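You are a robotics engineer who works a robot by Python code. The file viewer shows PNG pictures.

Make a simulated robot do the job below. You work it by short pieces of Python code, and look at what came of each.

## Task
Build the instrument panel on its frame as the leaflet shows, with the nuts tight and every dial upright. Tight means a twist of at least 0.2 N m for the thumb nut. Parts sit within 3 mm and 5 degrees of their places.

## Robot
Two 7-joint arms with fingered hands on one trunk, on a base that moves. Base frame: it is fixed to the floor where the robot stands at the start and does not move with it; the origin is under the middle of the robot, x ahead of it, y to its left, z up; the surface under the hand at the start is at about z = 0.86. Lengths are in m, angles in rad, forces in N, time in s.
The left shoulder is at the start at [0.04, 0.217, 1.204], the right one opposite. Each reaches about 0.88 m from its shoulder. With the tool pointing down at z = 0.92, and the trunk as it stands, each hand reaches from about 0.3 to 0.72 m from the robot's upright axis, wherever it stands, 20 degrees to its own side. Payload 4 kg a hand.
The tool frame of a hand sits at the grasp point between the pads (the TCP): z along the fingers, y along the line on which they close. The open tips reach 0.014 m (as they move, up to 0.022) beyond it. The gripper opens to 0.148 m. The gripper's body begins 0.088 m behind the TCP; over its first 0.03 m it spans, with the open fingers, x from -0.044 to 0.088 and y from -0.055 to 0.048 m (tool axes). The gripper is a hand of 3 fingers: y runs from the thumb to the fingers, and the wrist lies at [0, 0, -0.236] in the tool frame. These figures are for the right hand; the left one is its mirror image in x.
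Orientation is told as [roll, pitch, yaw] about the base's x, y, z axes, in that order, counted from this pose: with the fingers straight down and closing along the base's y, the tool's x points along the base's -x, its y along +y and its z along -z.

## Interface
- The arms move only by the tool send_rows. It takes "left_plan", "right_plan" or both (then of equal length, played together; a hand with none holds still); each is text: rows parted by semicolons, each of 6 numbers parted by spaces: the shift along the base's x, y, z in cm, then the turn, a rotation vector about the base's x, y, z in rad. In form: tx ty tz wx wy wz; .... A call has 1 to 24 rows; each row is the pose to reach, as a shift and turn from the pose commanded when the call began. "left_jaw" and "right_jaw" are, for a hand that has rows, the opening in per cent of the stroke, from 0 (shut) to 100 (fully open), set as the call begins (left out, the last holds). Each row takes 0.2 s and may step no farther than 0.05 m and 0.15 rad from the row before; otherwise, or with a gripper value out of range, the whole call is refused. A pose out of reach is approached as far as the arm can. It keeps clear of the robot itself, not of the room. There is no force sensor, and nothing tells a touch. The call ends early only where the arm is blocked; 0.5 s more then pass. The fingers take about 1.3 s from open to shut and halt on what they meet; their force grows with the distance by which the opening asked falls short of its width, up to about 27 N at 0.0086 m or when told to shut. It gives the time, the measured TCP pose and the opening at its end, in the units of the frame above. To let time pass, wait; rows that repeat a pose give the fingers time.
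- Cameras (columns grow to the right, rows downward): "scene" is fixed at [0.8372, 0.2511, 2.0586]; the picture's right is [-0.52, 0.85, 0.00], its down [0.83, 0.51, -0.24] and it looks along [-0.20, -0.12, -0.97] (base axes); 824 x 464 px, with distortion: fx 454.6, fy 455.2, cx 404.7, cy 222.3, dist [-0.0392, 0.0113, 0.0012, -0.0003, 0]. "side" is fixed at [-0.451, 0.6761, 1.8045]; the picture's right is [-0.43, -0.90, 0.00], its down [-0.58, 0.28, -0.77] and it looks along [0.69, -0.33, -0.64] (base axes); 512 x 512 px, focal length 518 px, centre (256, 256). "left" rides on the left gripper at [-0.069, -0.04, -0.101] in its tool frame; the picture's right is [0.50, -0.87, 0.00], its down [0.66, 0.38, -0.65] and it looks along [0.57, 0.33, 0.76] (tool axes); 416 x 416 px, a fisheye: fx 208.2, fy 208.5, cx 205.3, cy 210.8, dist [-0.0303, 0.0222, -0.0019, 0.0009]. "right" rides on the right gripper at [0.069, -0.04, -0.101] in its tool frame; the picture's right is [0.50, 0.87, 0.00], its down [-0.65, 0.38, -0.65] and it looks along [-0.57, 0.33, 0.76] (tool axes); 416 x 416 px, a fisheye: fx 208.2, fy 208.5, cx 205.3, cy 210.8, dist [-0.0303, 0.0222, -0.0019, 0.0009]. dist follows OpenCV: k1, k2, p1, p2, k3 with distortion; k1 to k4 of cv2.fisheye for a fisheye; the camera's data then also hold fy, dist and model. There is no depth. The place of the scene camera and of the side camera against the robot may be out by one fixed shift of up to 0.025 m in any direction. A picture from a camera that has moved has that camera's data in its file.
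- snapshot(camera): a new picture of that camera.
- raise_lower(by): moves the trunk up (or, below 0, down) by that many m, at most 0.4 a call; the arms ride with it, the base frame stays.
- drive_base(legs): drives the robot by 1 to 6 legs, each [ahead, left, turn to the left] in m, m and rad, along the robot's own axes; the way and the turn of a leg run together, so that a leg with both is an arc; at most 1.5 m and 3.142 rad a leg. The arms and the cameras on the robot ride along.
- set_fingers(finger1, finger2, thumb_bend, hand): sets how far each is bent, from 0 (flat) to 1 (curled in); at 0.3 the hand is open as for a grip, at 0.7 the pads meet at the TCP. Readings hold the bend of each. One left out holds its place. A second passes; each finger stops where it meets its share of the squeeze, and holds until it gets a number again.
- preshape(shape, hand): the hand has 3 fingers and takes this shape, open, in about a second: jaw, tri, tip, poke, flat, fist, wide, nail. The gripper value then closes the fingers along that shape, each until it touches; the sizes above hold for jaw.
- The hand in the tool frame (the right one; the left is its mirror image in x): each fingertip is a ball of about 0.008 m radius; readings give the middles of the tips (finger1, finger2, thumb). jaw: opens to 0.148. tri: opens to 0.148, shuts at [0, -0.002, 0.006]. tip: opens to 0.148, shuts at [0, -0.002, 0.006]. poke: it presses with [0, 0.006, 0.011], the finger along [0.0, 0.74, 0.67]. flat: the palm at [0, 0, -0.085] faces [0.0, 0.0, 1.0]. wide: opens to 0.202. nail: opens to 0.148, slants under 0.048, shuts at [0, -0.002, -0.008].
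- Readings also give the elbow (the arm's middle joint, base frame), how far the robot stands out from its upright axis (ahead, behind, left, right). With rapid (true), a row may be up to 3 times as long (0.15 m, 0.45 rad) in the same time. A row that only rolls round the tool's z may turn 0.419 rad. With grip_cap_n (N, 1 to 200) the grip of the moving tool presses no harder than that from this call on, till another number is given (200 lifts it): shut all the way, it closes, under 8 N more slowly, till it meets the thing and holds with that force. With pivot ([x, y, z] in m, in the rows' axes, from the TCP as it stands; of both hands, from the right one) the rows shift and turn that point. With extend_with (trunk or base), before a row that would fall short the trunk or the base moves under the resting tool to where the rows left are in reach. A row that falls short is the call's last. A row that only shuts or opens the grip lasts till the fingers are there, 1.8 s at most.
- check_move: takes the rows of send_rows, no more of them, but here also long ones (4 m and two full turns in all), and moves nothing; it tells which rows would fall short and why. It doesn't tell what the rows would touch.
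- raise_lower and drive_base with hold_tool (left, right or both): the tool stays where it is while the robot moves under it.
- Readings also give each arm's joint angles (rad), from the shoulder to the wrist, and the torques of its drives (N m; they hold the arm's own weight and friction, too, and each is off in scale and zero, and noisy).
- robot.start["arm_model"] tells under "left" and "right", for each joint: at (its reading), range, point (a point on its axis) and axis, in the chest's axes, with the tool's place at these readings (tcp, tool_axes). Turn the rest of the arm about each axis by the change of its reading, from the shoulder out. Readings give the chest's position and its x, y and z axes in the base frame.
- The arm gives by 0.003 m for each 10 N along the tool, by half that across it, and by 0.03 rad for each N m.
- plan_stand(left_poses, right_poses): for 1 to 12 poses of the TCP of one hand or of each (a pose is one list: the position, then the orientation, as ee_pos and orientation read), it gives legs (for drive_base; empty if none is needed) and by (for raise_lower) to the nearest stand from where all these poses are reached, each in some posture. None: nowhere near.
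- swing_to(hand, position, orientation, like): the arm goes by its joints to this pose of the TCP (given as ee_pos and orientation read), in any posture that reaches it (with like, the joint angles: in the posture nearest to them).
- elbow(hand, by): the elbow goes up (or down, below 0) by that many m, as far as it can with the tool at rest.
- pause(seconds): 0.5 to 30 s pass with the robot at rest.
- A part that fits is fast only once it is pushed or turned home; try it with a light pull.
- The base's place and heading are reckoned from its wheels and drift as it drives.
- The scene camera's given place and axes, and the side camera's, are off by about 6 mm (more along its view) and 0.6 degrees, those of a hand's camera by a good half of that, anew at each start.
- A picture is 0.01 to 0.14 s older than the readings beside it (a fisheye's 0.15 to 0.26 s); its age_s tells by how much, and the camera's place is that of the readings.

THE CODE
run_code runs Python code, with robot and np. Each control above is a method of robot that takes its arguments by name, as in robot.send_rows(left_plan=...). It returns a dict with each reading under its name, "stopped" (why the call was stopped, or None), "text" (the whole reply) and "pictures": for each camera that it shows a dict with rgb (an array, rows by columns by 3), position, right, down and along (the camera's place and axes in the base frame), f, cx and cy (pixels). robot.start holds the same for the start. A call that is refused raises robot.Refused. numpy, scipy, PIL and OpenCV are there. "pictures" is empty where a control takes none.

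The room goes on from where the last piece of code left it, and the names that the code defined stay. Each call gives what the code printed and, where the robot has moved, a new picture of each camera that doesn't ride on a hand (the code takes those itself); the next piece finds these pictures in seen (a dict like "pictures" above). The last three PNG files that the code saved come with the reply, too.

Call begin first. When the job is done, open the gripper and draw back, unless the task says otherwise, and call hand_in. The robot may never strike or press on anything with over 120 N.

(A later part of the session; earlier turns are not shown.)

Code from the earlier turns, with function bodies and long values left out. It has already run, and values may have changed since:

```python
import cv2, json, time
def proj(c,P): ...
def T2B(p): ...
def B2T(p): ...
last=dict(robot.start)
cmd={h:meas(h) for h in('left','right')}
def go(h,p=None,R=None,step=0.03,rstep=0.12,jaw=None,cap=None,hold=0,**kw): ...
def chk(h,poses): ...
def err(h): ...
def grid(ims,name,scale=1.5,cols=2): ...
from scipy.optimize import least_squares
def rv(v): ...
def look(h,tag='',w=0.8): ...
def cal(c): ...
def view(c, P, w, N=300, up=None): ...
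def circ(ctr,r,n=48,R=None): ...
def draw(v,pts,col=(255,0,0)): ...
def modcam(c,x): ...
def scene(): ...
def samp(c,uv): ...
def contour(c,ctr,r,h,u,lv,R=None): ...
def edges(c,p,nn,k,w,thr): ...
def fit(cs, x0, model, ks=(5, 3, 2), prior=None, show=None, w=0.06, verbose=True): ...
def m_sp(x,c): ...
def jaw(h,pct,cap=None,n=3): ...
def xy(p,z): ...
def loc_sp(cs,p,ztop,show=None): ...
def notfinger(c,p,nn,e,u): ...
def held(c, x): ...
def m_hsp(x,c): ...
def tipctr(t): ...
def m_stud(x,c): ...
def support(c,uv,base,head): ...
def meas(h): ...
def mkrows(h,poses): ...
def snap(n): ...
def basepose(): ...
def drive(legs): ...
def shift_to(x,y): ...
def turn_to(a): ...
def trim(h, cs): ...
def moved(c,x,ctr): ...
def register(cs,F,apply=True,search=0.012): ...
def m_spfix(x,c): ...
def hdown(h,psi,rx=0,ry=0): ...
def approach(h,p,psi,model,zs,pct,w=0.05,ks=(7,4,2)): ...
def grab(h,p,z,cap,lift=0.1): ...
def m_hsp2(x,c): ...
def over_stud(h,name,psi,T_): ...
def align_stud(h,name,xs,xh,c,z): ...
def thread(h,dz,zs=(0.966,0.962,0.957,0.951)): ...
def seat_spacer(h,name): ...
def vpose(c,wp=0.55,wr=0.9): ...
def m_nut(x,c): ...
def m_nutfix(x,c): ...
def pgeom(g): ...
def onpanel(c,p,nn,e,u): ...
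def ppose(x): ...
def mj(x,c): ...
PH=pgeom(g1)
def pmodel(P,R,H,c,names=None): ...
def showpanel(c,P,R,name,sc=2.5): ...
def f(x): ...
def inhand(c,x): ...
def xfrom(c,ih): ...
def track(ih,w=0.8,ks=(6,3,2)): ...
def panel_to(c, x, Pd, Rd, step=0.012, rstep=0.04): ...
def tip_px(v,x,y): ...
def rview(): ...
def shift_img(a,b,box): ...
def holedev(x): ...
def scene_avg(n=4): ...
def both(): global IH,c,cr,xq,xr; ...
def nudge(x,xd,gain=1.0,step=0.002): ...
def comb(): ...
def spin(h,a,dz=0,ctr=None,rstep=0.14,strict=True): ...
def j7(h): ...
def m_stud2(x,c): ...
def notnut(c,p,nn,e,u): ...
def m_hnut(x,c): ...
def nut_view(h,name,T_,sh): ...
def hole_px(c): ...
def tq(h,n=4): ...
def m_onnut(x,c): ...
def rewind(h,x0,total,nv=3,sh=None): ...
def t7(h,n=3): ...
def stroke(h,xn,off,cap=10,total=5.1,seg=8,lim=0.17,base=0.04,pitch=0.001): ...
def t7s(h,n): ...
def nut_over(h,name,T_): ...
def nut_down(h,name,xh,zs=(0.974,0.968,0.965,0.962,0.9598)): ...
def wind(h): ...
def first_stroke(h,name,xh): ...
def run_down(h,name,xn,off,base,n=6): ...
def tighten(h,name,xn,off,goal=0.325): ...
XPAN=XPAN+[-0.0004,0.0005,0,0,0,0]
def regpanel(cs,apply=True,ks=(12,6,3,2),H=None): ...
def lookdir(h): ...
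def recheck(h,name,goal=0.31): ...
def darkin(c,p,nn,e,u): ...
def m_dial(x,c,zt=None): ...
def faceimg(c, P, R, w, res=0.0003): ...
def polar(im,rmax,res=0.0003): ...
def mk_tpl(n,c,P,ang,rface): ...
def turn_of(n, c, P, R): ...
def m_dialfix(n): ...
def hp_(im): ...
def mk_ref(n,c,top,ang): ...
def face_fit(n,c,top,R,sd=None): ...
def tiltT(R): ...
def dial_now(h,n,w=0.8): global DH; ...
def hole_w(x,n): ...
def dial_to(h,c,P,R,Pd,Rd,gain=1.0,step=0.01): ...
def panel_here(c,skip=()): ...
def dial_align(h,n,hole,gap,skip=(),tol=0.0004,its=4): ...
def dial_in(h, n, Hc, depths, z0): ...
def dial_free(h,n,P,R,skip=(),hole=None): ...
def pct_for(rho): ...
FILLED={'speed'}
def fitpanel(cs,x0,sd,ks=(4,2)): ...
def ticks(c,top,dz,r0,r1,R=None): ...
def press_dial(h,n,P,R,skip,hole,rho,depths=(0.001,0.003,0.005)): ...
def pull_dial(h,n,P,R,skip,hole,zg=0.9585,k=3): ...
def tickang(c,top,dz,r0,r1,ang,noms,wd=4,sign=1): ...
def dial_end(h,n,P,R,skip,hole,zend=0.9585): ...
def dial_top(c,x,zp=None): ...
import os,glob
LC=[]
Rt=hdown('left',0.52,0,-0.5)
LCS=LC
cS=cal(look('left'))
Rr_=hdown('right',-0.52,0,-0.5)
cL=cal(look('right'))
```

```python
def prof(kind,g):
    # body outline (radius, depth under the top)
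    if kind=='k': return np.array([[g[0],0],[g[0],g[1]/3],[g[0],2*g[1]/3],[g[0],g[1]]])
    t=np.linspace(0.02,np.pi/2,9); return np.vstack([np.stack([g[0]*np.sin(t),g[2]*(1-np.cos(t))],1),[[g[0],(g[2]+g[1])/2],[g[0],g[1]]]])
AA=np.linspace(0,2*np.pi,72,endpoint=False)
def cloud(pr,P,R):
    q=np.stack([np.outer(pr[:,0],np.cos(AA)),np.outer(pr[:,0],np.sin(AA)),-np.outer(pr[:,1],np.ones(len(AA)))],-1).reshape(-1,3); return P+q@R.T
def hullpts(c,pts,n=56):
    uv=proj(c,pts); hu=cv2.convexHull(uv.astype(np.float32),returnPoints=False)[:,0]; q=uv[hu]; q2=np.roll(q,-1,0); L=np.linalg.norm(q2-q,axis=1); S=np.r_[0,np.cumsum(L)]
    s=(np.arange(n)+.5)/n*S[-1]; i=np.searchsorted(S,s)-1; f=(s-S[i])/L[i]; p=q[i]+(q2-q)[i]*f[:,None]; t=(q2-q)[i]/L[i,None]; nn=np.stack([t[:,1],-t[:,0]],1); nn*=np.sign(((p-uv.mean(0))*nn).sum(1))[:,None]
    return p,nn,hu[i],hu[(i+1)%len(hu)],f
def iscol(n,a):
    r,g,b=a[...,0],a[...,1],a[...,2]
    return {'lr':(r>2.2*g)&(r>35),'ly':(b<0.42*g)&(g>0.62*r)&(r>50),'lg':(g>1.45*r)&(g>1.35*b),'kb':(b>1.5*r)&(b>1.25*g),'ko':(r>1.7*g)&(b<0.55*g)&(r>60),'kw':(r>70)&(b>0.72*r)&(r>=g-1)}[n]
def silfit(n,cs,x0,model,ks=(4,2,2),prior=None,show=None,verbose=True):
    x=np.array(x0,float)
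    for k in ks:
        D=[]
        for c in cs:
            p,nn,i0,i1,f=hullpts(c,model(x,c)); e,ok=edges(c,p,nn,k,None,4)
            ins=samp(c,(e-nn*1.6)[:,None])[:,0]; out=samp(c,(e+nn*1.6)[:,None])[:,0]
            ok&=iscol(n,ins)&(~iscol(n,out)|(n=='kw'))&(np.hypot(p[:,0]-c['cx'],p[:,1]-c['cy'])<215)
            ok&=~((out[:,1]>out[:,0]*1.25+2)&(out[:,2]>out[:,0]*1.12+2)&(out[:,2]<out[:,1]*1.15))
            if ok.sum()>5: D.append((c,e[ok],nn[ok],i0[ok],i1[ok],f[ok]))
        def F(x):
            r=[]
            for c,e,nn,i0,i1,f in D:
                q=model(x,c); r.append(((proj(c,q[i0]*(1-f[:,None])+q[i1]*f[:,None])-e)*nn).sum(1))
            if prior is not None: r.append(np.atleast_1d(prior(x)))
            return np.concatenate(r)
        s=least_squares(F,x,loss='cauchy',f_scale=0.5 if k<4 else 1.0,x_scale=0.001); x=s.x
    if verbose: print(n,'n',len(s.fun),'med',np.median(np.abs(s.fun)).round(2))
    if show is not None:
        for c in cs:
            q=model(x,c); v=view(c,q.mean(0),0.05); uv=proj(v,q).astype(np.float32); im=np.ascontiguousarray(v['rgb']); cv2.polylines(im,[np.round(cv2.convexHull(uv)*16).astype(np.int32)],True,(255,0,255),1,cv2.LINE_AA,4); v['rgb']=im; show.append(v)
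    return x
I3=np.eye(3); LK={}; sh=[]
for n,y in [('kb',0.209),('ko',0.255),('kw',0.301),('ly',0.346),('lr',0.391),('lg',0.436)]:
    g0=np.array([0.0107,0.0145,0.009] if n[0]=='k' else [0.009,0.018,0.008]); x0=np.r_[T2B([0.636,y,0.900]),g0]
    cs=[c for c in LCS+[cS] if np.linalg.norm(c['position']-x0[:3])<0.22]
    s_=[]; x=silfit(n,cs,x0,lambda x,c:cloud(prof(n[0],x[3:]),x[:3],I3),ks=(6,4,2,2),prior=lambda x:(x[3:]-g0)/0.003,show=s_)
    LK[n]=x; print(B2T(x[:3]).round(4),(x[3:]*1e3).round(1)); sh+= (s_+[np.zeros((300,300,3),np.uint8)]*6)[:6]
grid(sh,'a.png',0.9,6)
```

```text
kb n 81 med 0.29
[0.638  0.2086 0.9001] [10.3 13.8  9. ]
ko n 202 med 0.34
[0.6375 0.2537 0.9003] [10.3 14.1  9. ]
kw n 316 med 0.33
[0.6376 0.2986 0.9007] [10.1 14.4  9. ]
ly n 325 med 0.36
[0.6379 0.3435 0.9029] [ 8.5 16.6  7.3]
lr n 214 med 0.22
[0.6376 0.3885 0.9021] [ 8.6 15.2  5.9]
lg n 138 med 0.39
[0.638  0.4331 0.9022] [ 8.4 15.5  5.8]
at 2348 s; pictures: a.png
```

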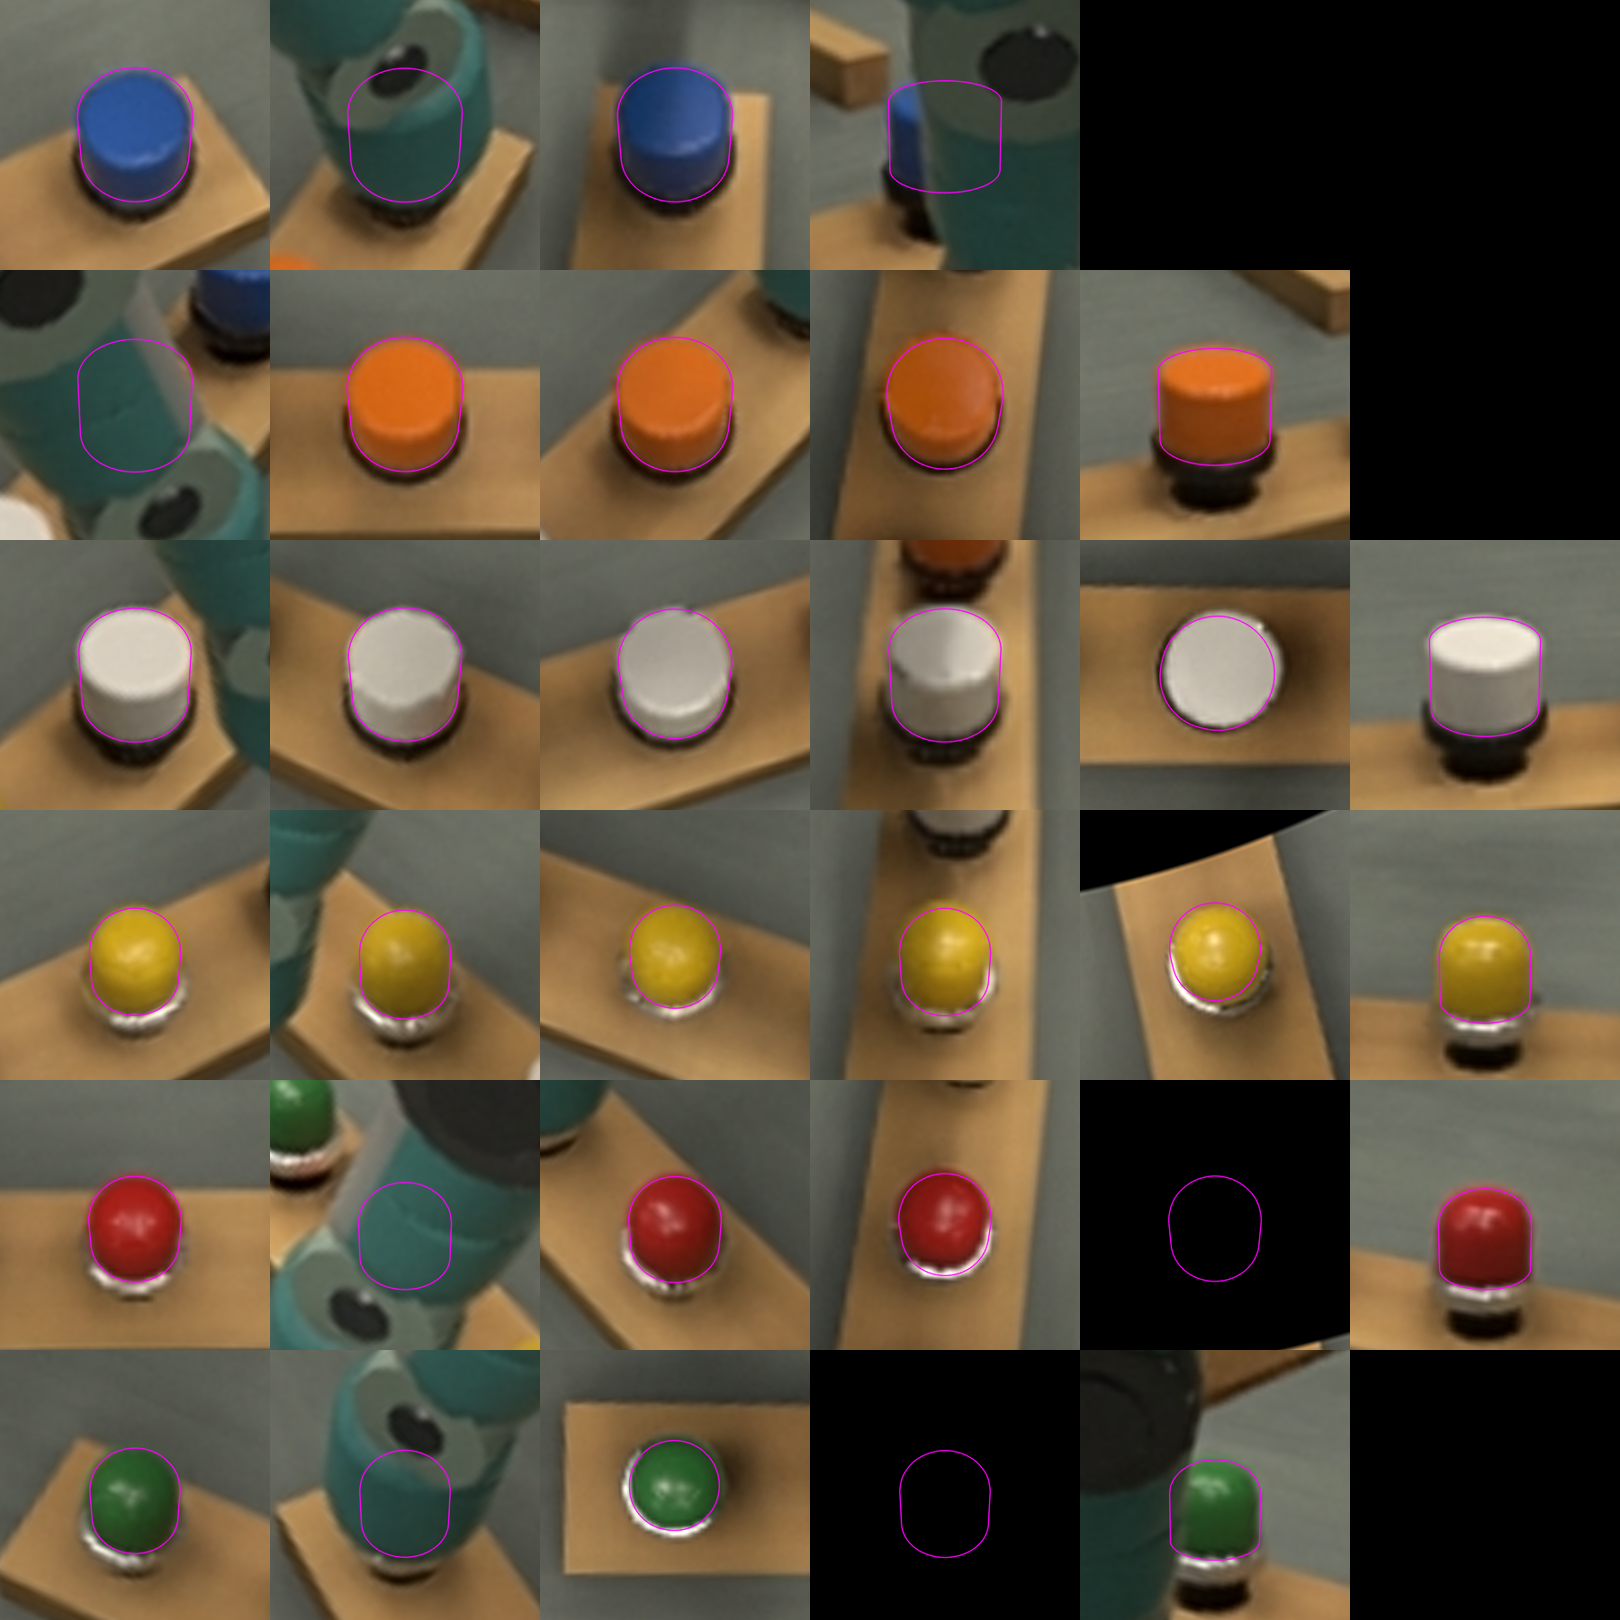

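```python
GG={'l':np.array([0.0085,0.0155,0.0063]),'k':np.array([0.0103,0.0141,0.009])}; ZTOP={'l':0.9023,'k':0.9003}
def lk_free(n,c,p,z,ks=(4,2),show=None):
    return silfit(n,[c],p[:2],lambda x,c:cloud(prof(n[0],GG[n[0]]),xy(x,z),I3),ks=ks,show=show,verbose=False)
def lk_approach(n,psi,rho=0.025):
    h='left'; p=LK[n][:2].copy(); zt=ZTOP[n[0]]; sh=[]
    go(h,xy(p,max(cmd[h][0][2],0.99)),hdown(h,psi),jaw=pct_for(rho),cap=200)
    for z in (zt+0.04,zt+0.02):
        go(h,xy(p,z),step=0.02 if z>zt+0.03 else 0.007); c=cal(look(h)); p=lk_free(n,c,p,zt,show=sh); print(round(z,4),B2T(xy(p,0))[:2].round(4),(B2T(c['tcp']-xy(p,z))*1e3).round(1))
    return p,c,sh
p,c,sh=lk_approach('lg',0.0)
print(tipctr(c['tips']))
grid([cv2.resize(sh[-1]['rgb'],(600,600)),view(c,xy(p,0.895),0.1,600),cv2.resize(c['rgb'],(600,600))],'a.png',1,3)
```

```text
0.9423 [0.6375 0.434 ] [-0.2 -0.3  0.5]
0.9223 [0.638 0.434] [-0.9  0.2 -0.2]
(array([-4.40348679e-04,  3.01389554e-05]), np.float64(0.02504108568521961), np.float64(0.0057666666666666665))
at 2355 s; pictures: scene, side, a.png
```

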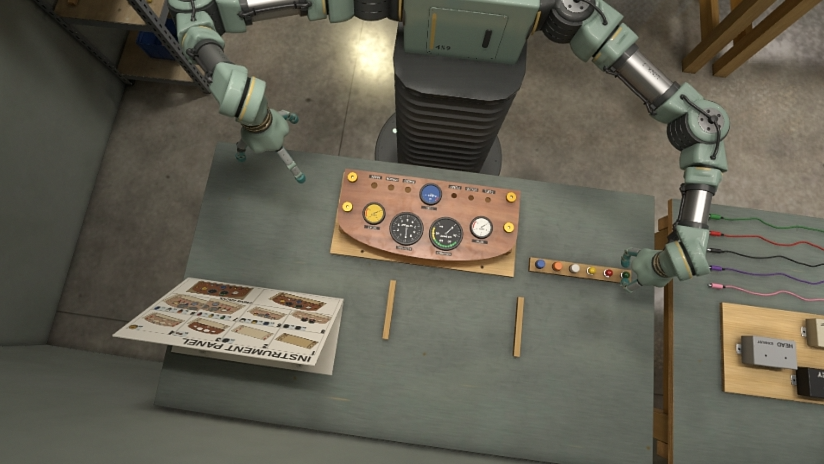

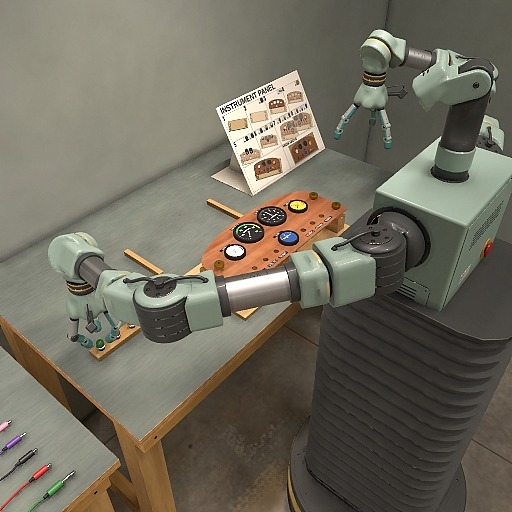

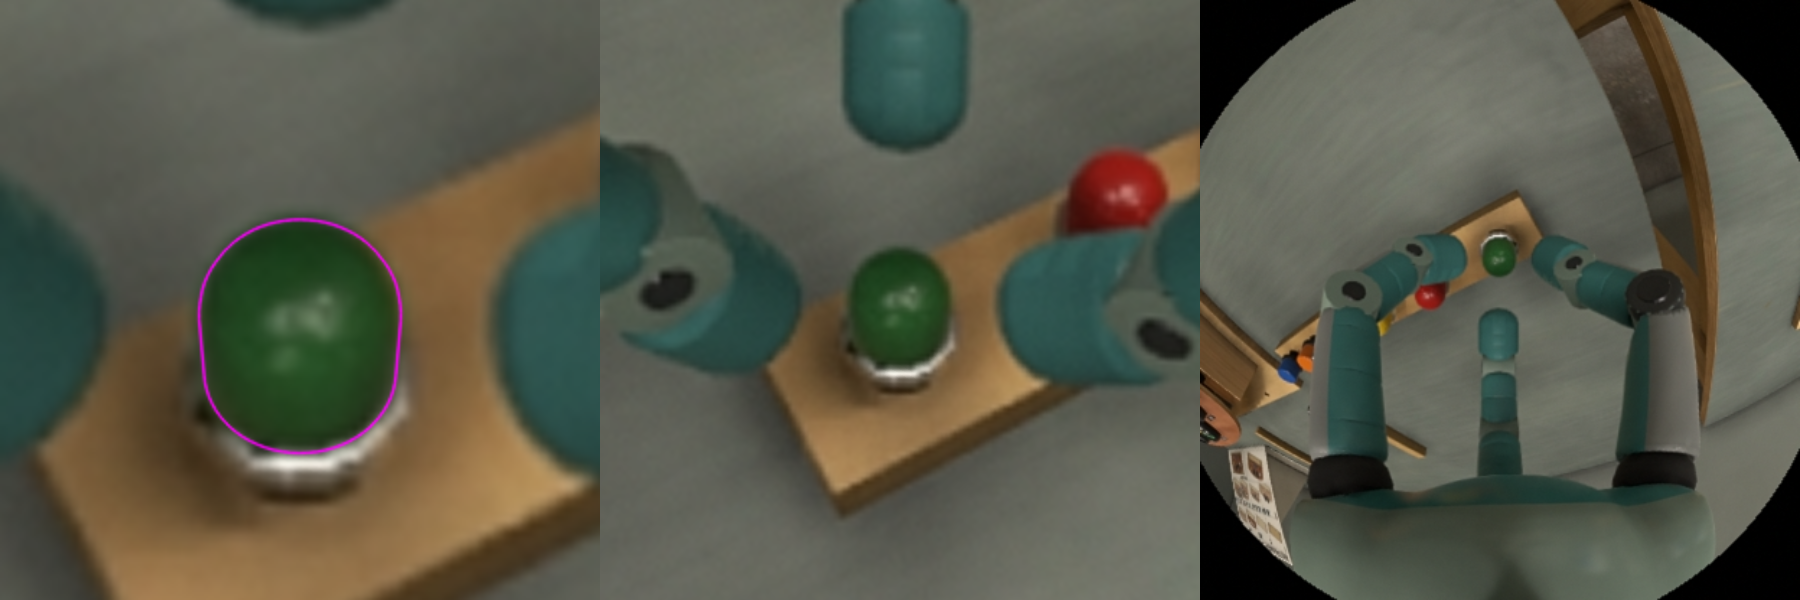

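```python
def lk_grip(n,p,dz,cap=6):
    h='left'; zt=ZTOP[n[0]]; z=zt+dz; tgt=xy(p,z); sh=[]
    go(h,tgt,step=0.005)
    for i in range(3):
        c=cal(look(h)); p=lk_free(n,c,p,zt); d=xy(p,z)-c['tcp']; print('off',(B2T(d)*1e3).round(1))
        if np.linalg.norm(d[:2])<0.0008 and abs(d[2])<0.001: break
        go(h,cmd[h][0]+0.7*d,step=0.002)
    jaw(h,0,cap=cap,n=4); c1=cal(look(h)); p1=lk_free(n,c1,p,zt,show=sh); print('grip',last['left_width'],(B2T(xy(p1,zt)-c1['tcp'])*1e3).round(1),tipctr(c1['tips']))
    return p1,c1,sh
p,c1,sh=lk_grip('lg',p,-0.0028)
t0=tq('left',2)
go('left',cmd['left'][0]+[0,0,0.005],step=0.0025); c2=cal(look('left')); print((tq('left',2)-t0).round(1),last['left_width'])
grid([view(c1,xy(p,0.89),0.07,600),view(c2,xy(p,0.89),0.07,600),cv2.resize(c2['rgb'],(600,600))],'a.png',1,3)
```

```text
off [-0.6 -0.2  0.1]
grip 0.0135 [0.  0.4 2.9] (array([ 0.0002  , -0.000784]), np.float64(0.014964192460670907), np.float64(0.0059))
[-0.1  0.   0.1  0.   0.   0.  -0. ] 0.0135
at 2364 s; pictures: scene, side, a.png
```

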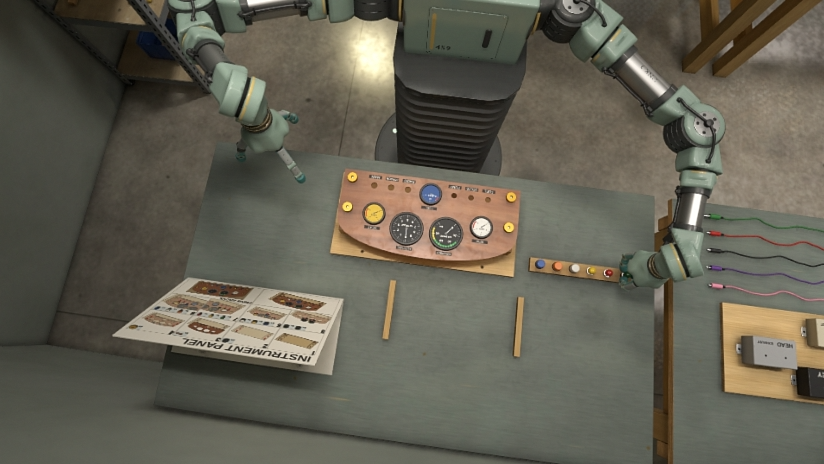

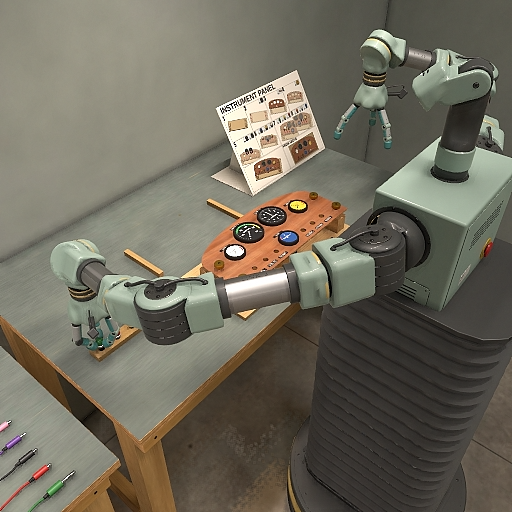

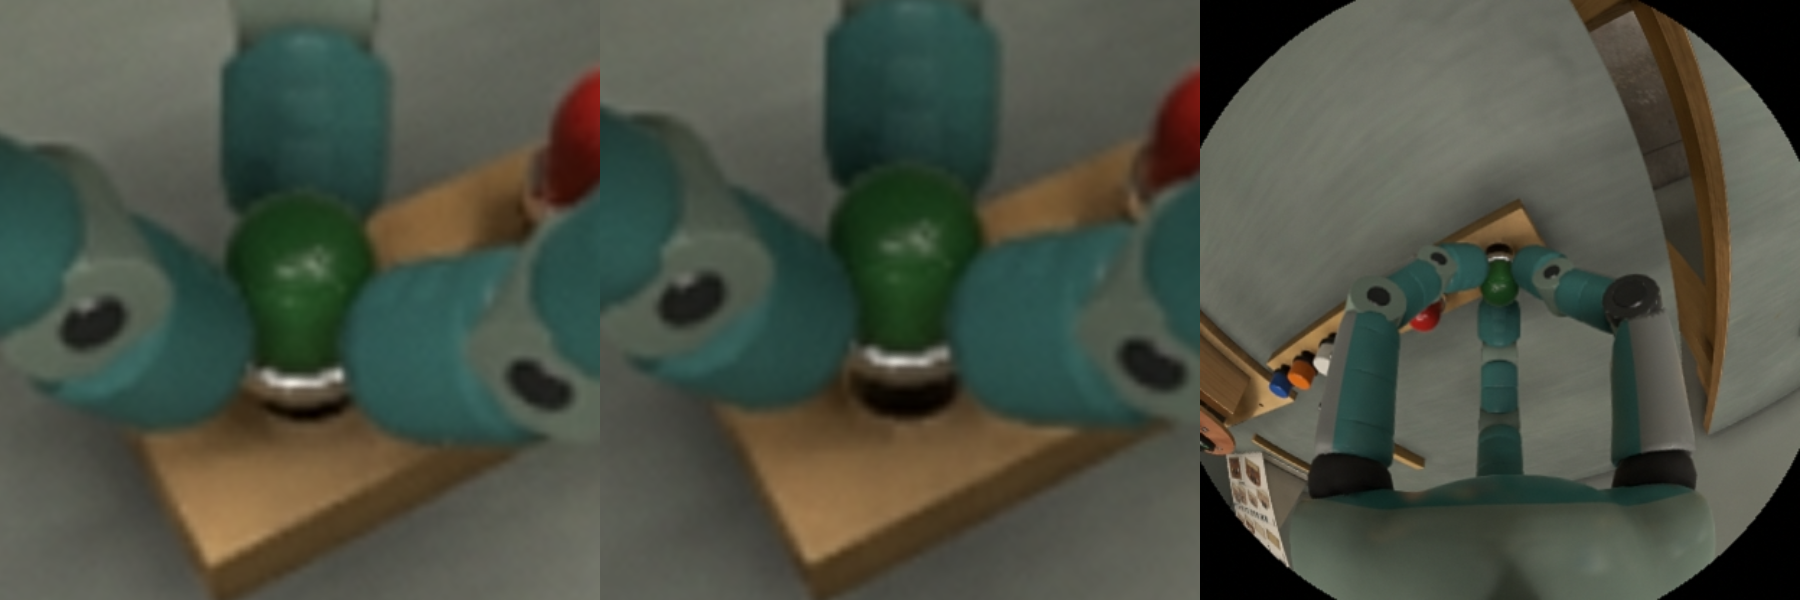

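```python
go('left',cmd['left'][0]+[0,0,0.012],step=0.003); go('left',cmd['left'][0]+[0,0,0.02],step=0.007); c3=cal(look('left')); print(last['left_width'])
go('left',xy(cmd['left'][0],1.02),step=0.02)
Hc,HR=hole_w(XPAN,'k3'); go('left',xy(Hc,1.02)); go('left',xy(Hc,1.0),step=0.01); c4=cal(look('left')); print(last['left_width'],j7('left'))
grid([view(c3,c3['tcp']-[0,0,0.03],0.07,600),view(c4,c4['tcp']-[0,0,0.03],0.07,600),cv2.resize(c4['rgb'],(600,600))],'a.png',1,3)
```

```text
0.0136
0.0147 2.522
at 2375 s; pictures: scene, side, a.png
```

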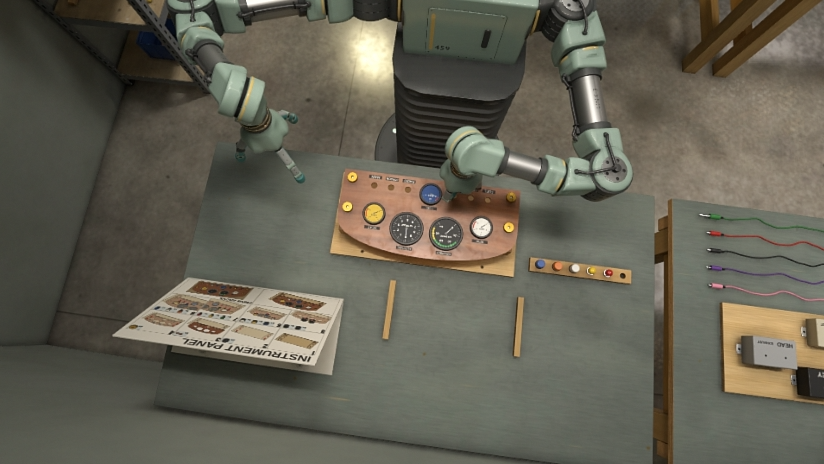

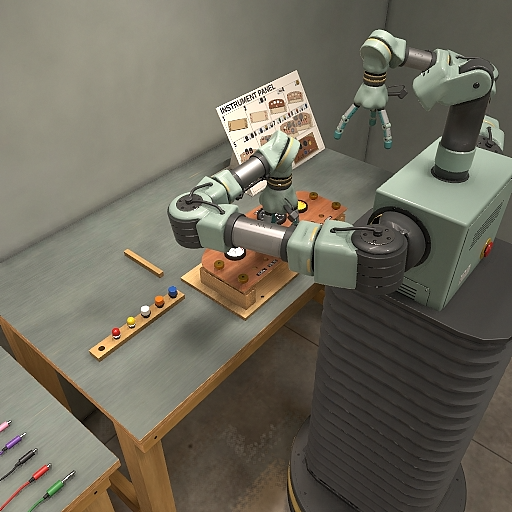

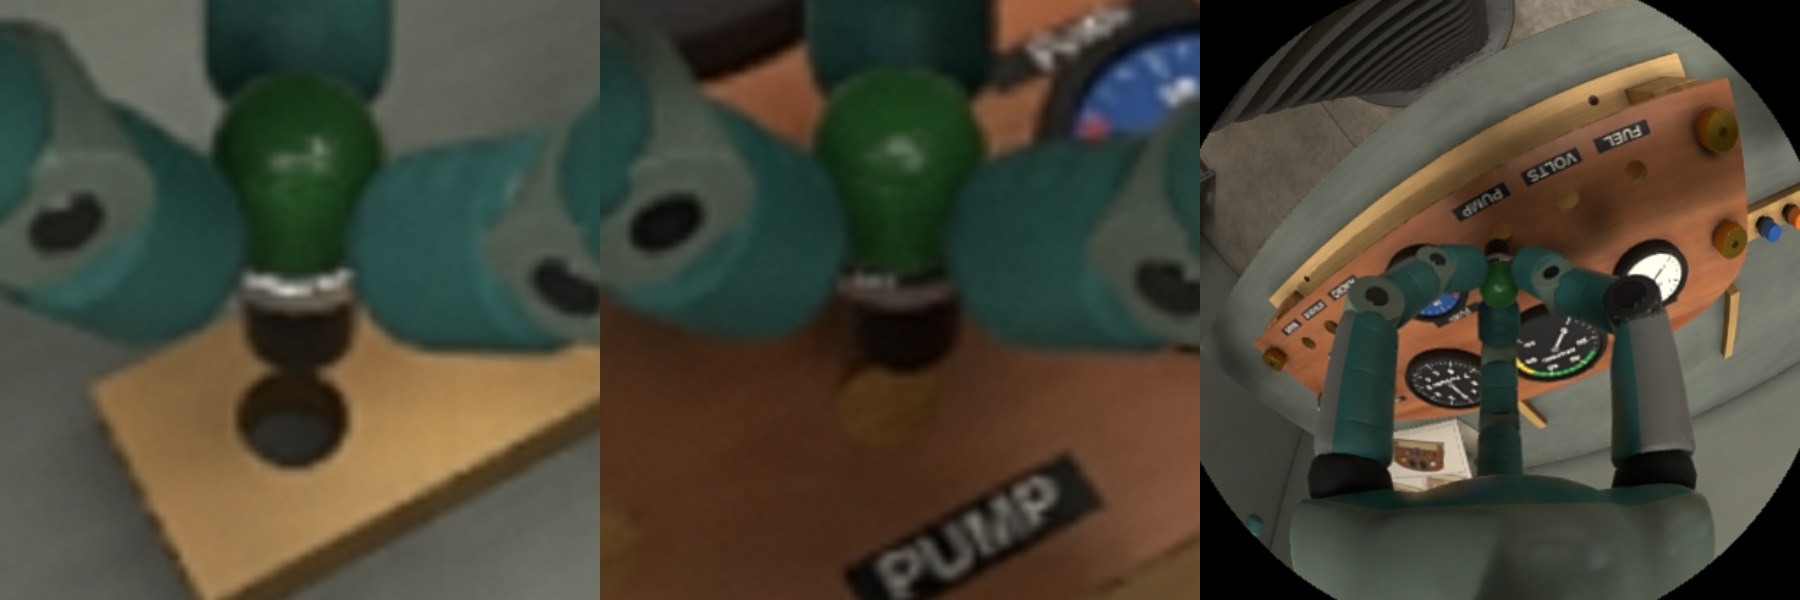

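```python
LL={'l':0.0416,'k':0.0396}; RS={'l':0.0064,'k':0.0073}
def dark_in(c,p,nn,e,u):
    a=samp(c,(e+nn*2.0)[:,None])[:,0]; b=samp(c,(e-nn*1.5)[:,None])[:,0]
    return (b.mean(1)<a.mean(1)*0.8)&~((a[:,1]>a[:,0]*1.25+2)&(a[:,2]>a[:,0]*1.12+2))&(b.mean(1)<45)
def foot_fit(n,c,F,free_r=False,show=None,ks=(3,2,2)):
    z=F[2]; r0=RS[n[0]]
    def md(x,c):
        r=x[2] if free_r else r0
        return [dict(ctr=xy(x,z),r=r,h=0,mode='near',w=(0.7,0.3,0),thr=2,keep=dark_in,n=64)]
    x=fit([c],np.r_[F[:2],r0] if free_r else F[:2],md,ks=ks,show=show,w=0.04,verbose=free_r)
    return (xy(x,z),x[2]) if free_r else xy(x,z)
def huecam(c):
    d=dict(c); im=cv2.GaussianBlur(c['rgb'].astype(np.float32),(0,0),0.6); hu=np.clip((im[...,1]+1)/(im[...,0]+1),0,1.2)*400; d['rgb']=np.dstack([hu]*3); return d
def hole_fit(c,names,x0=None,ks=(4,2),show=None):
    hc=huecam(c); Ps=[hole_w(XPAN,k)[0] for k in names]
    def keep(_,p,nn,e,u):
        a=samp(c,(e+nn*2.0)[:,None])[:,0]; b=samp(c,(e-nn*1.5)[:,None])[:,0]
        return (a[:,0]>a[:,1]*1.4)&(a[:,0]>35)&(b[:,0]>b[:,1]*1.1)&(b[:,0]>30)
    md=lambda x,_:[dict(ctr=P+[x[0],x[1],0],r=PH[k][2],w=(-1/3,)*3,thr=3,keep=keep,n=40) for k,P in zip(names,Ps)]
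    return fit([hc],np.zeros(2) if x0 is None else x0,md,ks=ks,prior=lambda x:x/0.003)
for c in (c3,c4):
    sh=[]; top=c['tcp']+[0,0,0.0029]; pb=lk_free('lg',c,top,top[2],show=sh); F,r=foot_fit('lg',c,xy(pb,top[2]-0.0416),True,sh); F2=foot_fit('lg',c,F)
    print('body',(c['R'].T@(xy(pb,top[2])-c['tcp'])*1e3).round(2),'foot',(c['R'].T@(F-c['tcp'])*1e3).round(2),r,(c['R'].T@(F2-c['tcp'])*1e3).round(2),tipctr(c['tips']))
for names in (['k3'],['k2'],['k1'],['k1','k2','k3']): print(names,B2T(xy(hole_fit(c4,names),0))*1e3)
xp=panel_here(c4,tuple(FILLED)); print(B2T(hole_w(xp,'k3')[0]-Hc)*1e3)
v=view(c4,Hc,0.05,600); d=hole_fit(c4,['k3']); draw(v,circ(Hc+xy(d,0),PH['k3'][2]),(0,255,0)); draw(v,circ(F2,RS['l']),(0,255,255))
hv=view(dict(c4,rgb=np.clip(huecam(c4)['rgb']*2-350,0,255).astype(np.uint8)),Hc,0.05,600)
grid([v,hv,cv2.resize(sh[0]['rgb'],(600,600))],'a.png',1,3); print(PH)
```

```text
fit n 25 med 0.16 inl 1.0
body [ 0.34 -0.17 -2.9 ] foot [ 1.81  1.09 38.69] 0.006773891063429223 [ 1.3   0.82 38.69] (array([ 0.00064216, -0.00106109]), np.float64(0.014730729740200905), np.float64(0.006166666666666667))
fit n 31 med 0.12 inl 1.0
body [ 0.7   0.32 -2.9 ] foot [ 0.94  1.34 38.7 ] 0.0063983040372075925 [ 0.94  1.34 38.7 ] (array([0.00035306, 0.00064268]), np.float64(0.015056846385707853), np.float64(0.005566666666666667))
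fit n 31 med 0.43 inl 0.68
['k3'] [0.25281685 0.47607891 0.        ]
fit n 42 med 0.32 inl 0.83
['k2'] [0.89385132 0.27020208 0.        ]
fit n 26 med 0.24 inl 0.85
['k1'] [ 0.88515428 -0.08248009  0.        ]
fit n 93 med 0.39 inl 0.73
['k1', 'k2', 'k3'] [0.6928833  0.23369563 0.        ]
fit n 49 med 0.08 inl 1.0
[0.8732017  0.68858084 0.09217645]
fit n 31 med 0.43 inl 0.68
{'hLN': (0, 0.205, np.float64(0.0033)), 'hLF': (0.08, 0.205, np.float64(0.0033)), 'hRN': (0, -0.205, np.float64(0.0033)), 'hRF': (0.08, -0.205, np.float64(0.0033)), 'fuel': (np.float64(0.017), 0, np.float64(0.0265)), 'speed': (np.float64(0.115), np.float64(0.05), np.float64(0.0405)), 'alt': (np.float64(0.115), np.float64(-0.05), np.float64(0.0405)), 'rpm': (np.float64(0.087), np.float64(0.137), np.float64(0.0265)), 'heat': (np.float64(0.087), np.float64(-0.137), np.float64(0.0265)), 'k1': (np.float64(0.011), 0.148, np.float64(0.0071)), 'k6': (np.float64(0.011), -0.148, np.float64(0.008)), 'k2': (np.float64(0.011), 0.104, np.float64(0.0071)), 'k5': (np.float64(0.011), -0.104, np.float64(0.008)), 'k3': (np.float64(0.011), 0.06, np.float64(0.0071)), 'k4': (np.float64(0.011), -0.06, np.float64(0.008))}
at 2375 s; pictures: a.png
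```

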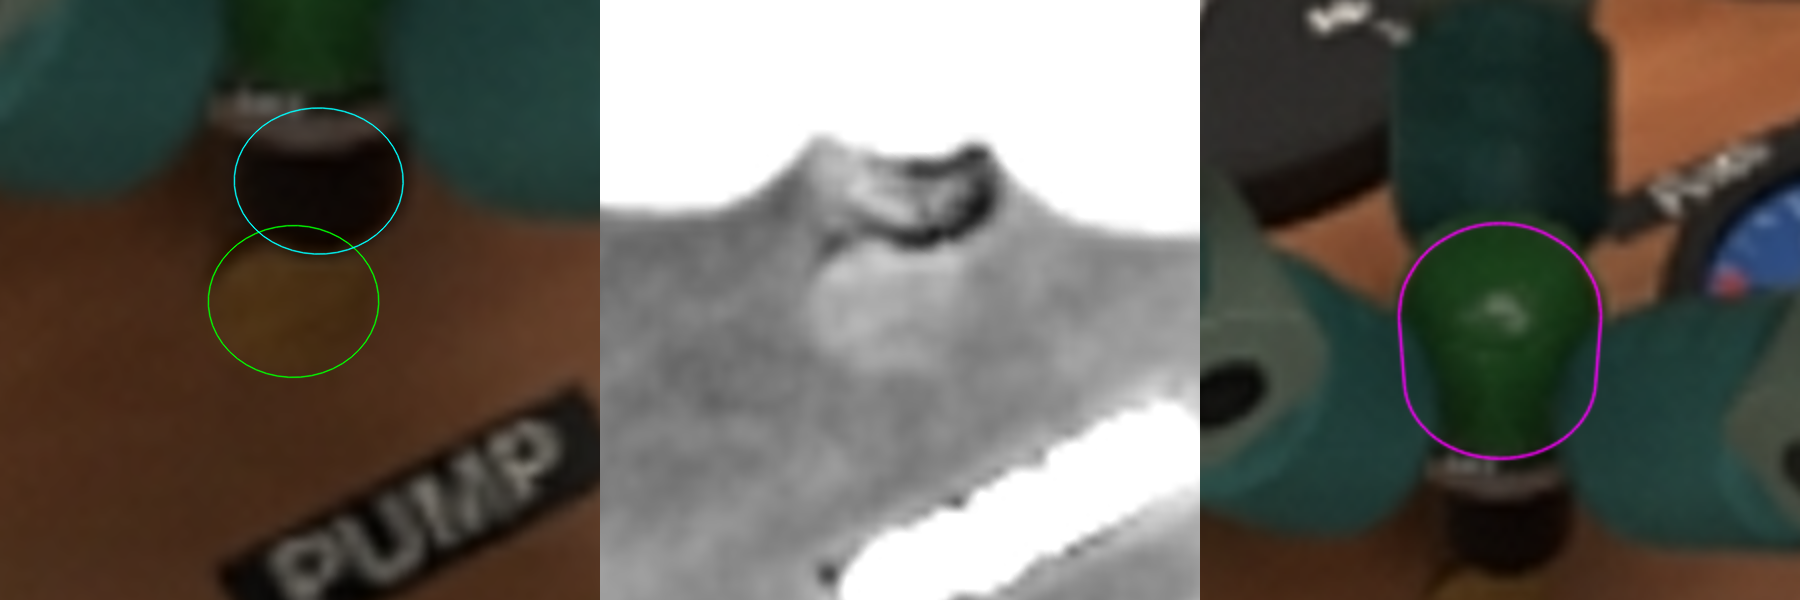

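```python
MC=[]
for (px,py),psi in [((0.535,0.0),0.3),((0.535,-0.04),0.2),((0.535,-0.17),-0.1),((0.535,-0.22),-0.2),((0.53,-0.26),-0.9)]:
    go('left',T2B([px,py,1.03]),hdown('left',psi)); MC.append(cal(look('left'))); print(j7('left'),last['left_width'])
go('left',T2B([0.53,-0.04,1.03]),hdown('left',0.0))
def pmap(c,x,y0=-0.19,y1=0.19,x0=-0.035,x1=0.035,res=0.0004):
    P,R=ppose(x); yy,xx=np.meshgrid(np.arange(y1,y0,-res),np.arange(x1,x0,-res)); Q=P+np.stack([xx,yy,0*xx],-1)@R.T
    return samp(c,proj(c,Q)),Q
XS_=[panel_here(c,tuple(FILLED)) for c in MC]
for x in XS_: print(((x-XPAN)*1e3).round(1))
grid([np.clip(pmap(c,x)[0],0,255).astype(np.uint8) for c,x in zip(MC,XS_)],'a.png',1.6,1)
```

```text
2.611 0.0143
2.566 0.0143
2.351 0.0143
2.234 0.0143
1.557 0.0137
fit n 112 med 0.08 inl 0.99
fit n 117 med 0.09 inl 0.97
fit n 95 med 0.16 inl 0.99
fit n 68 med 0.17 inl 0.97
fit n 36 med 0.14 inl 0.94
[ 0.2  0.7 -0.   0.4  0.   0.6]
[ 0.  -0.1 -0.1  0.1 -0.   1.6]
[ 0.   0.9 -0.2 -0.3 -0.  -1.6]
[ 1.1  0.9 -0.3 -0.   0.  -0.3]
[ 0.   0.8  0.1 -0.1 -0.  -0.4]
at 2388 s; pictures: scene, side, a.png
```

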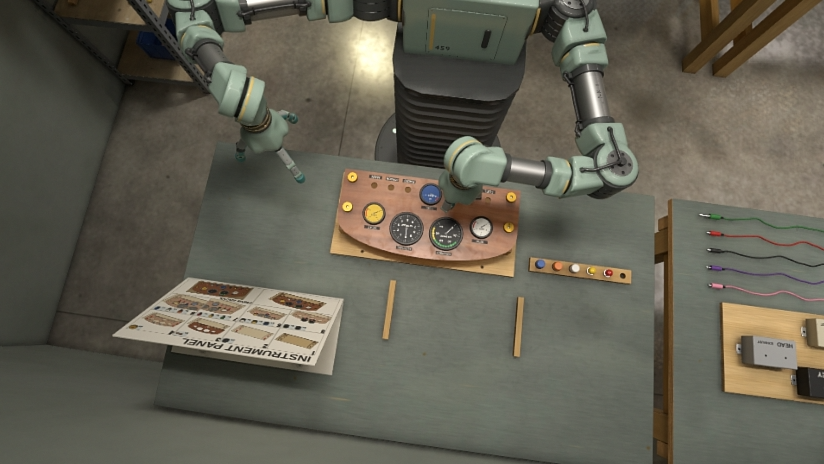

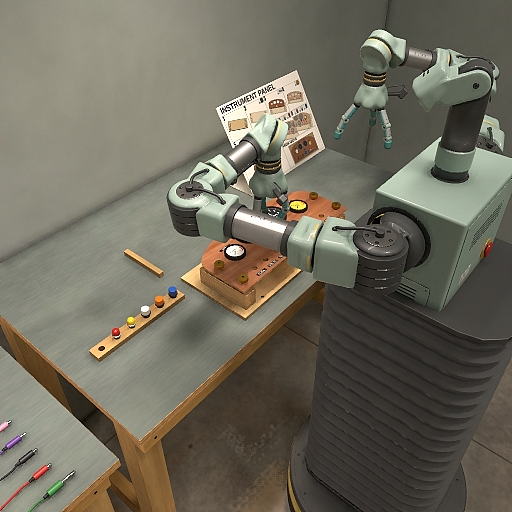

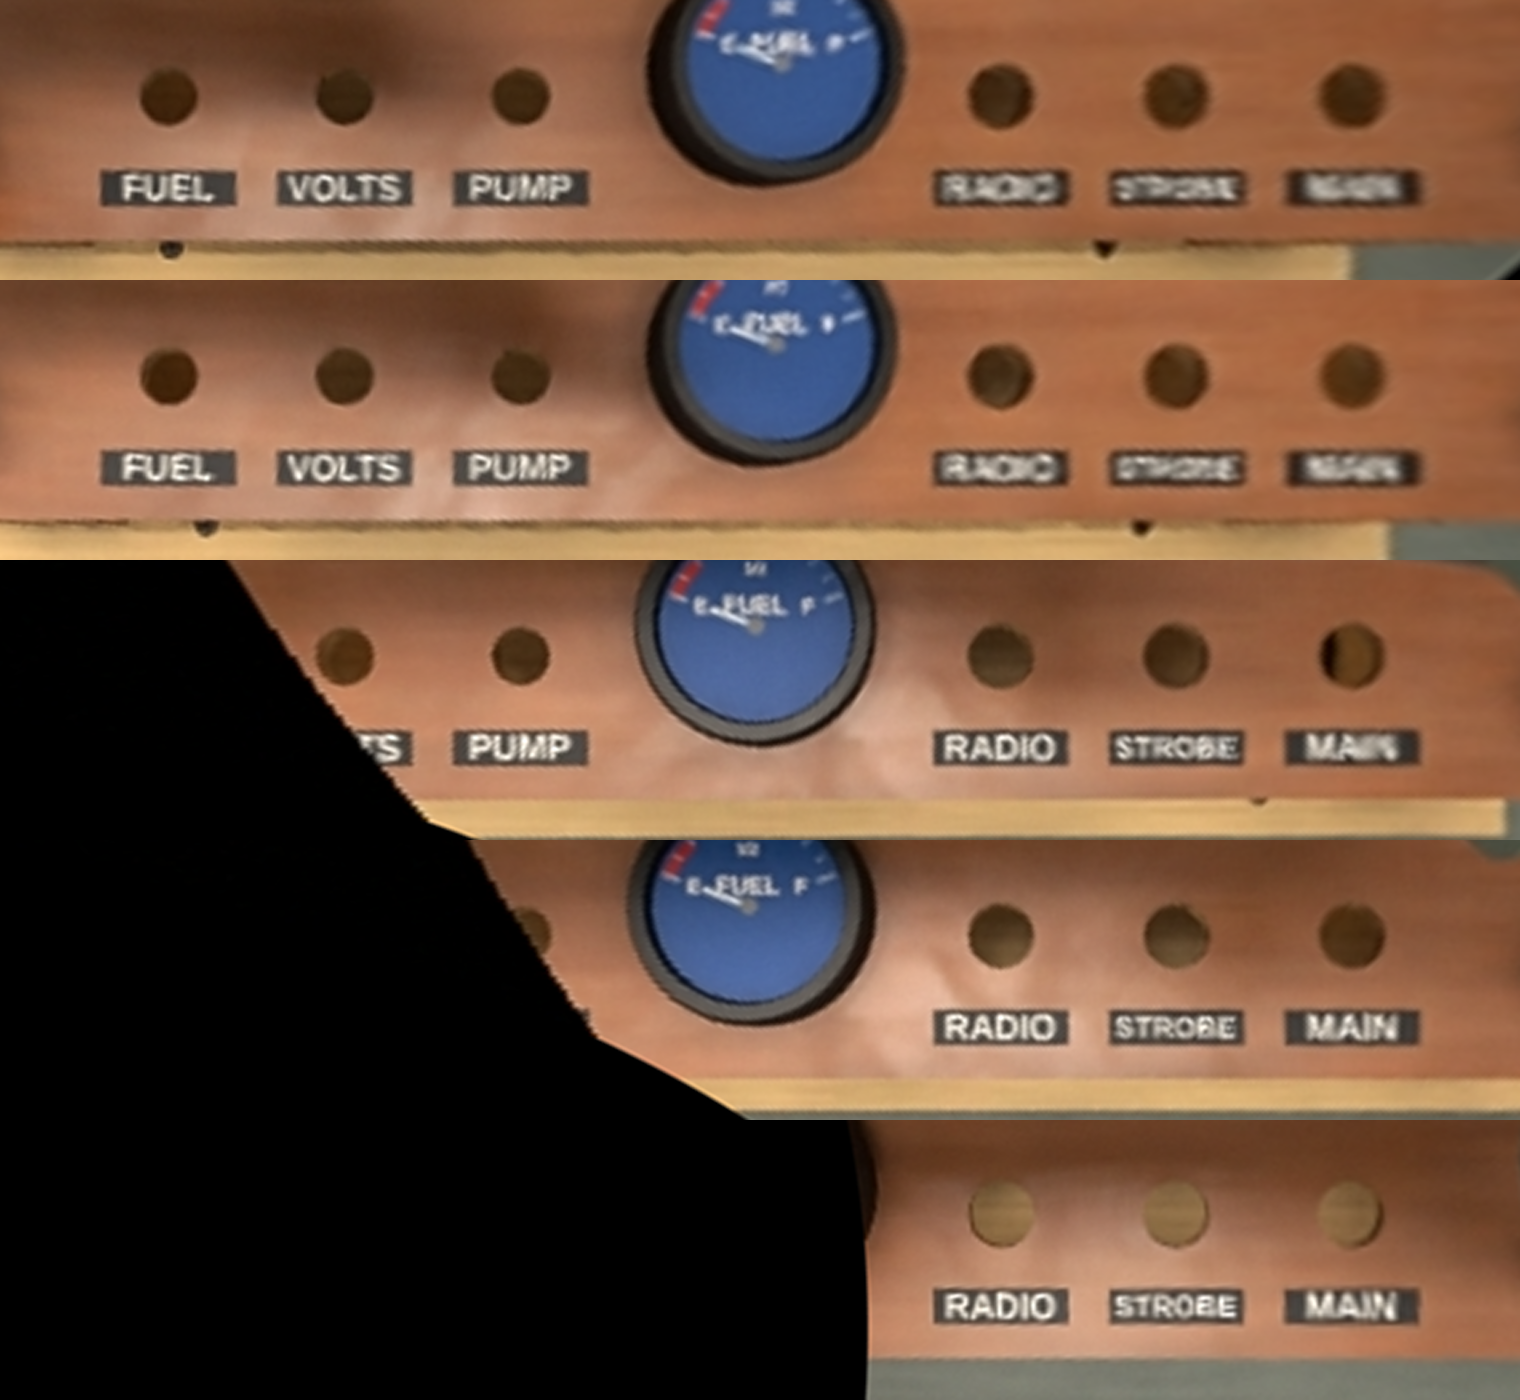

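```python
RESM=0.0004
def labpatch(c,x,k):
    y=PH[k][1]; im,Q=pmap(c,x,y-0.0221,y+0.0221,-0.0225,-0.002,RESM); return im,Q
def feat(im):
    l=np.log(np.clip(im[...,:2],0,None)+8); l=cv2.GaussianBlur(l,(0,0),1.3); return l-cv2.GaussianBlur(l,(0,0),7,borderType=cv2.BORDER_REFLECT)
LAB={k:np.mean([feat(labpatch(MC[i],XS_[i],k)[0]) for i in ((0,1) if k in('k1','k2','k3') else (3,4))],0) for k in ['k1','k2','k3','k4','k5','k6']}
def lab_fit(c,x0=None,verbose=False):
    x=np.array(XPAN if x0 is None else x0,float); use=[]
    for k in LAB:
        im,Q=labpatch(c,x,k); uv=proj(c,Q); rr=np.hypot(uv[...,0]-c['cx'],uv[...,1]-c['cy'])
        teal=((im[...,1]>im[...,0]*1.2+2)).mean()
        if rr.max()<200 and teal<0.01 and np.linalg.norm(Q.mean((0,1))-c['position'])<0.21: use.append(k)
    def res(x,ks):
        r=[]
        for k in ks:
            f=feat(labpatch(c,x,k)[0])[4:-4,4:-4]; t=LAB[k][4:-4,4:-4]; r.append((f*(t.std()/f.std())-t).ravel()/t.std())
        return np.concatenate(r)
    sd=np.array([.003,.003,.0008,.003,.003,.004]); hh=np.array([2e-4]*3+[2e-3]*3)
    for rnd in range(2):
        for it in range(10):
            r=res(x,use); J=np.stack([(res(x+np.eye(6)[i]*hh[i],use)-res(x-np.eye(6)[i]*hh[i],use))/(2*hh[i]) for i in range(6)],1); w=0.12
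            dx=-np.linalg.lstsq(np.vstack([J*w,np.diag(1/sd)]),np.r_[r*w,(x-XPAN)/sd],rcond=None)[0]; x+=dx
            if np.abs(dx/hh).max()<0.05: break
        q={k:1-0.5*(res(x,[k])**2).mean() for k in use}; good=[k for k in use if q[k]>0.75]
        if len(good)==len(use) or not good: break
        use=good
    if verbose: print({k:round(float(v),2) for k,v in q.items()},((x-XPAN)*1e3).round(1))
    assert good
    return x
x=lab_fit(c4,verbose=True); print(B2T(hole_w(x,'k3')[0]-hole_w(XPAN,'k3')[0])*1e3)
FH=None
def lk_now(n,k,dz,w=0.8):
    global FH
    c=cal(look('left',w=w)); x=lab_fit(c); Hc,HR=hole_w(x,k)
    if FH is None: FH=np.array([0,0,LL[n[0]]+dz])
    F=c['tcp']+c['R']@FH
    if F[2]>Hc[2]+0.0005:
        F=foot_fit(n,c,F); FH=c['R'].T@(F-c['tcp'])
    top=c['tcp']-c['R'][:,2]*(-dz); pb=lk_free(n,c,top,top[2]); B=xy(pb,top[2])
    print('foot-hole',(B2T(F-Hc)*1e3).round(2),'top-hole',(B2T(B-Hc)*1e3).round(2),'FH',(FH*1e3).round(1),'w',last['left_width'])
    v=view(c,Hc+[0,0,0.005],0.05,600); draw(v,circ(Hc,PH[k][2]),(0,255,0)); draw(v,circ(F,RS[n[0]]),(0,255,255))
    return c,F,B,Hc,v
def lk_align(n,k,dz,gap,its=4,tol=0.0004):
    for i in range(its):
        c,F,B,Hc,v=lk_now(n,k,dz); d=Hc+[0,0,gap]-F
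        if np.linalg.norm(d[:2])<tol and abs(d[2])<0.0015 or i==its-1: break
        go('left',cmd['left'][0]+d*np.array([0.75,0.75,1] if i else [1,1,1]),step=0.005)
    return c,F,B,Hc,v
Hc,HR=hole_w(XPAN,'k3'); go('left',xy(Hc,1.03)); go('left',xy(Hc,0.995),step=0.01)
c,F,B,Hc,v=lk_align('lg','k3',-0.0029,0.003)
grid([v,cv2.resize(c['rgb'],(600,600))],'a.png',1,2)
```

```text
{'k1': 0.99, 'k2': 0.98, 'k3': 0.97} [ 0.9  0.5  0.1  0.1 -0.1 -0.6]
[0.97173599 0.45950026 0.06895464]
foot-hole [ 1.21 -2.07 14.04] top-hole [ 0.18 -1.21 55.64] FH [ 1.6  1.1 38.7] w 0.014
foot-hole [-0.08  0.69  2.63] top-hole [-0.72  1.32 44.23] FH [ 1.5  0.8 38.7] w 0.014
foot-hole [0.15 0.66 3.43] top-hole [-0.85  0.94 45.03] FH [ 1.6  0.7 38.7] w 0.0143
foot-hole [0.27 0.36 2.96] top-hole [-0.7   0.64 44.56] FH [ 1.6  0.7 38.7] w 0.0143
at 2395 s; pictures: scene, side, a.png
```

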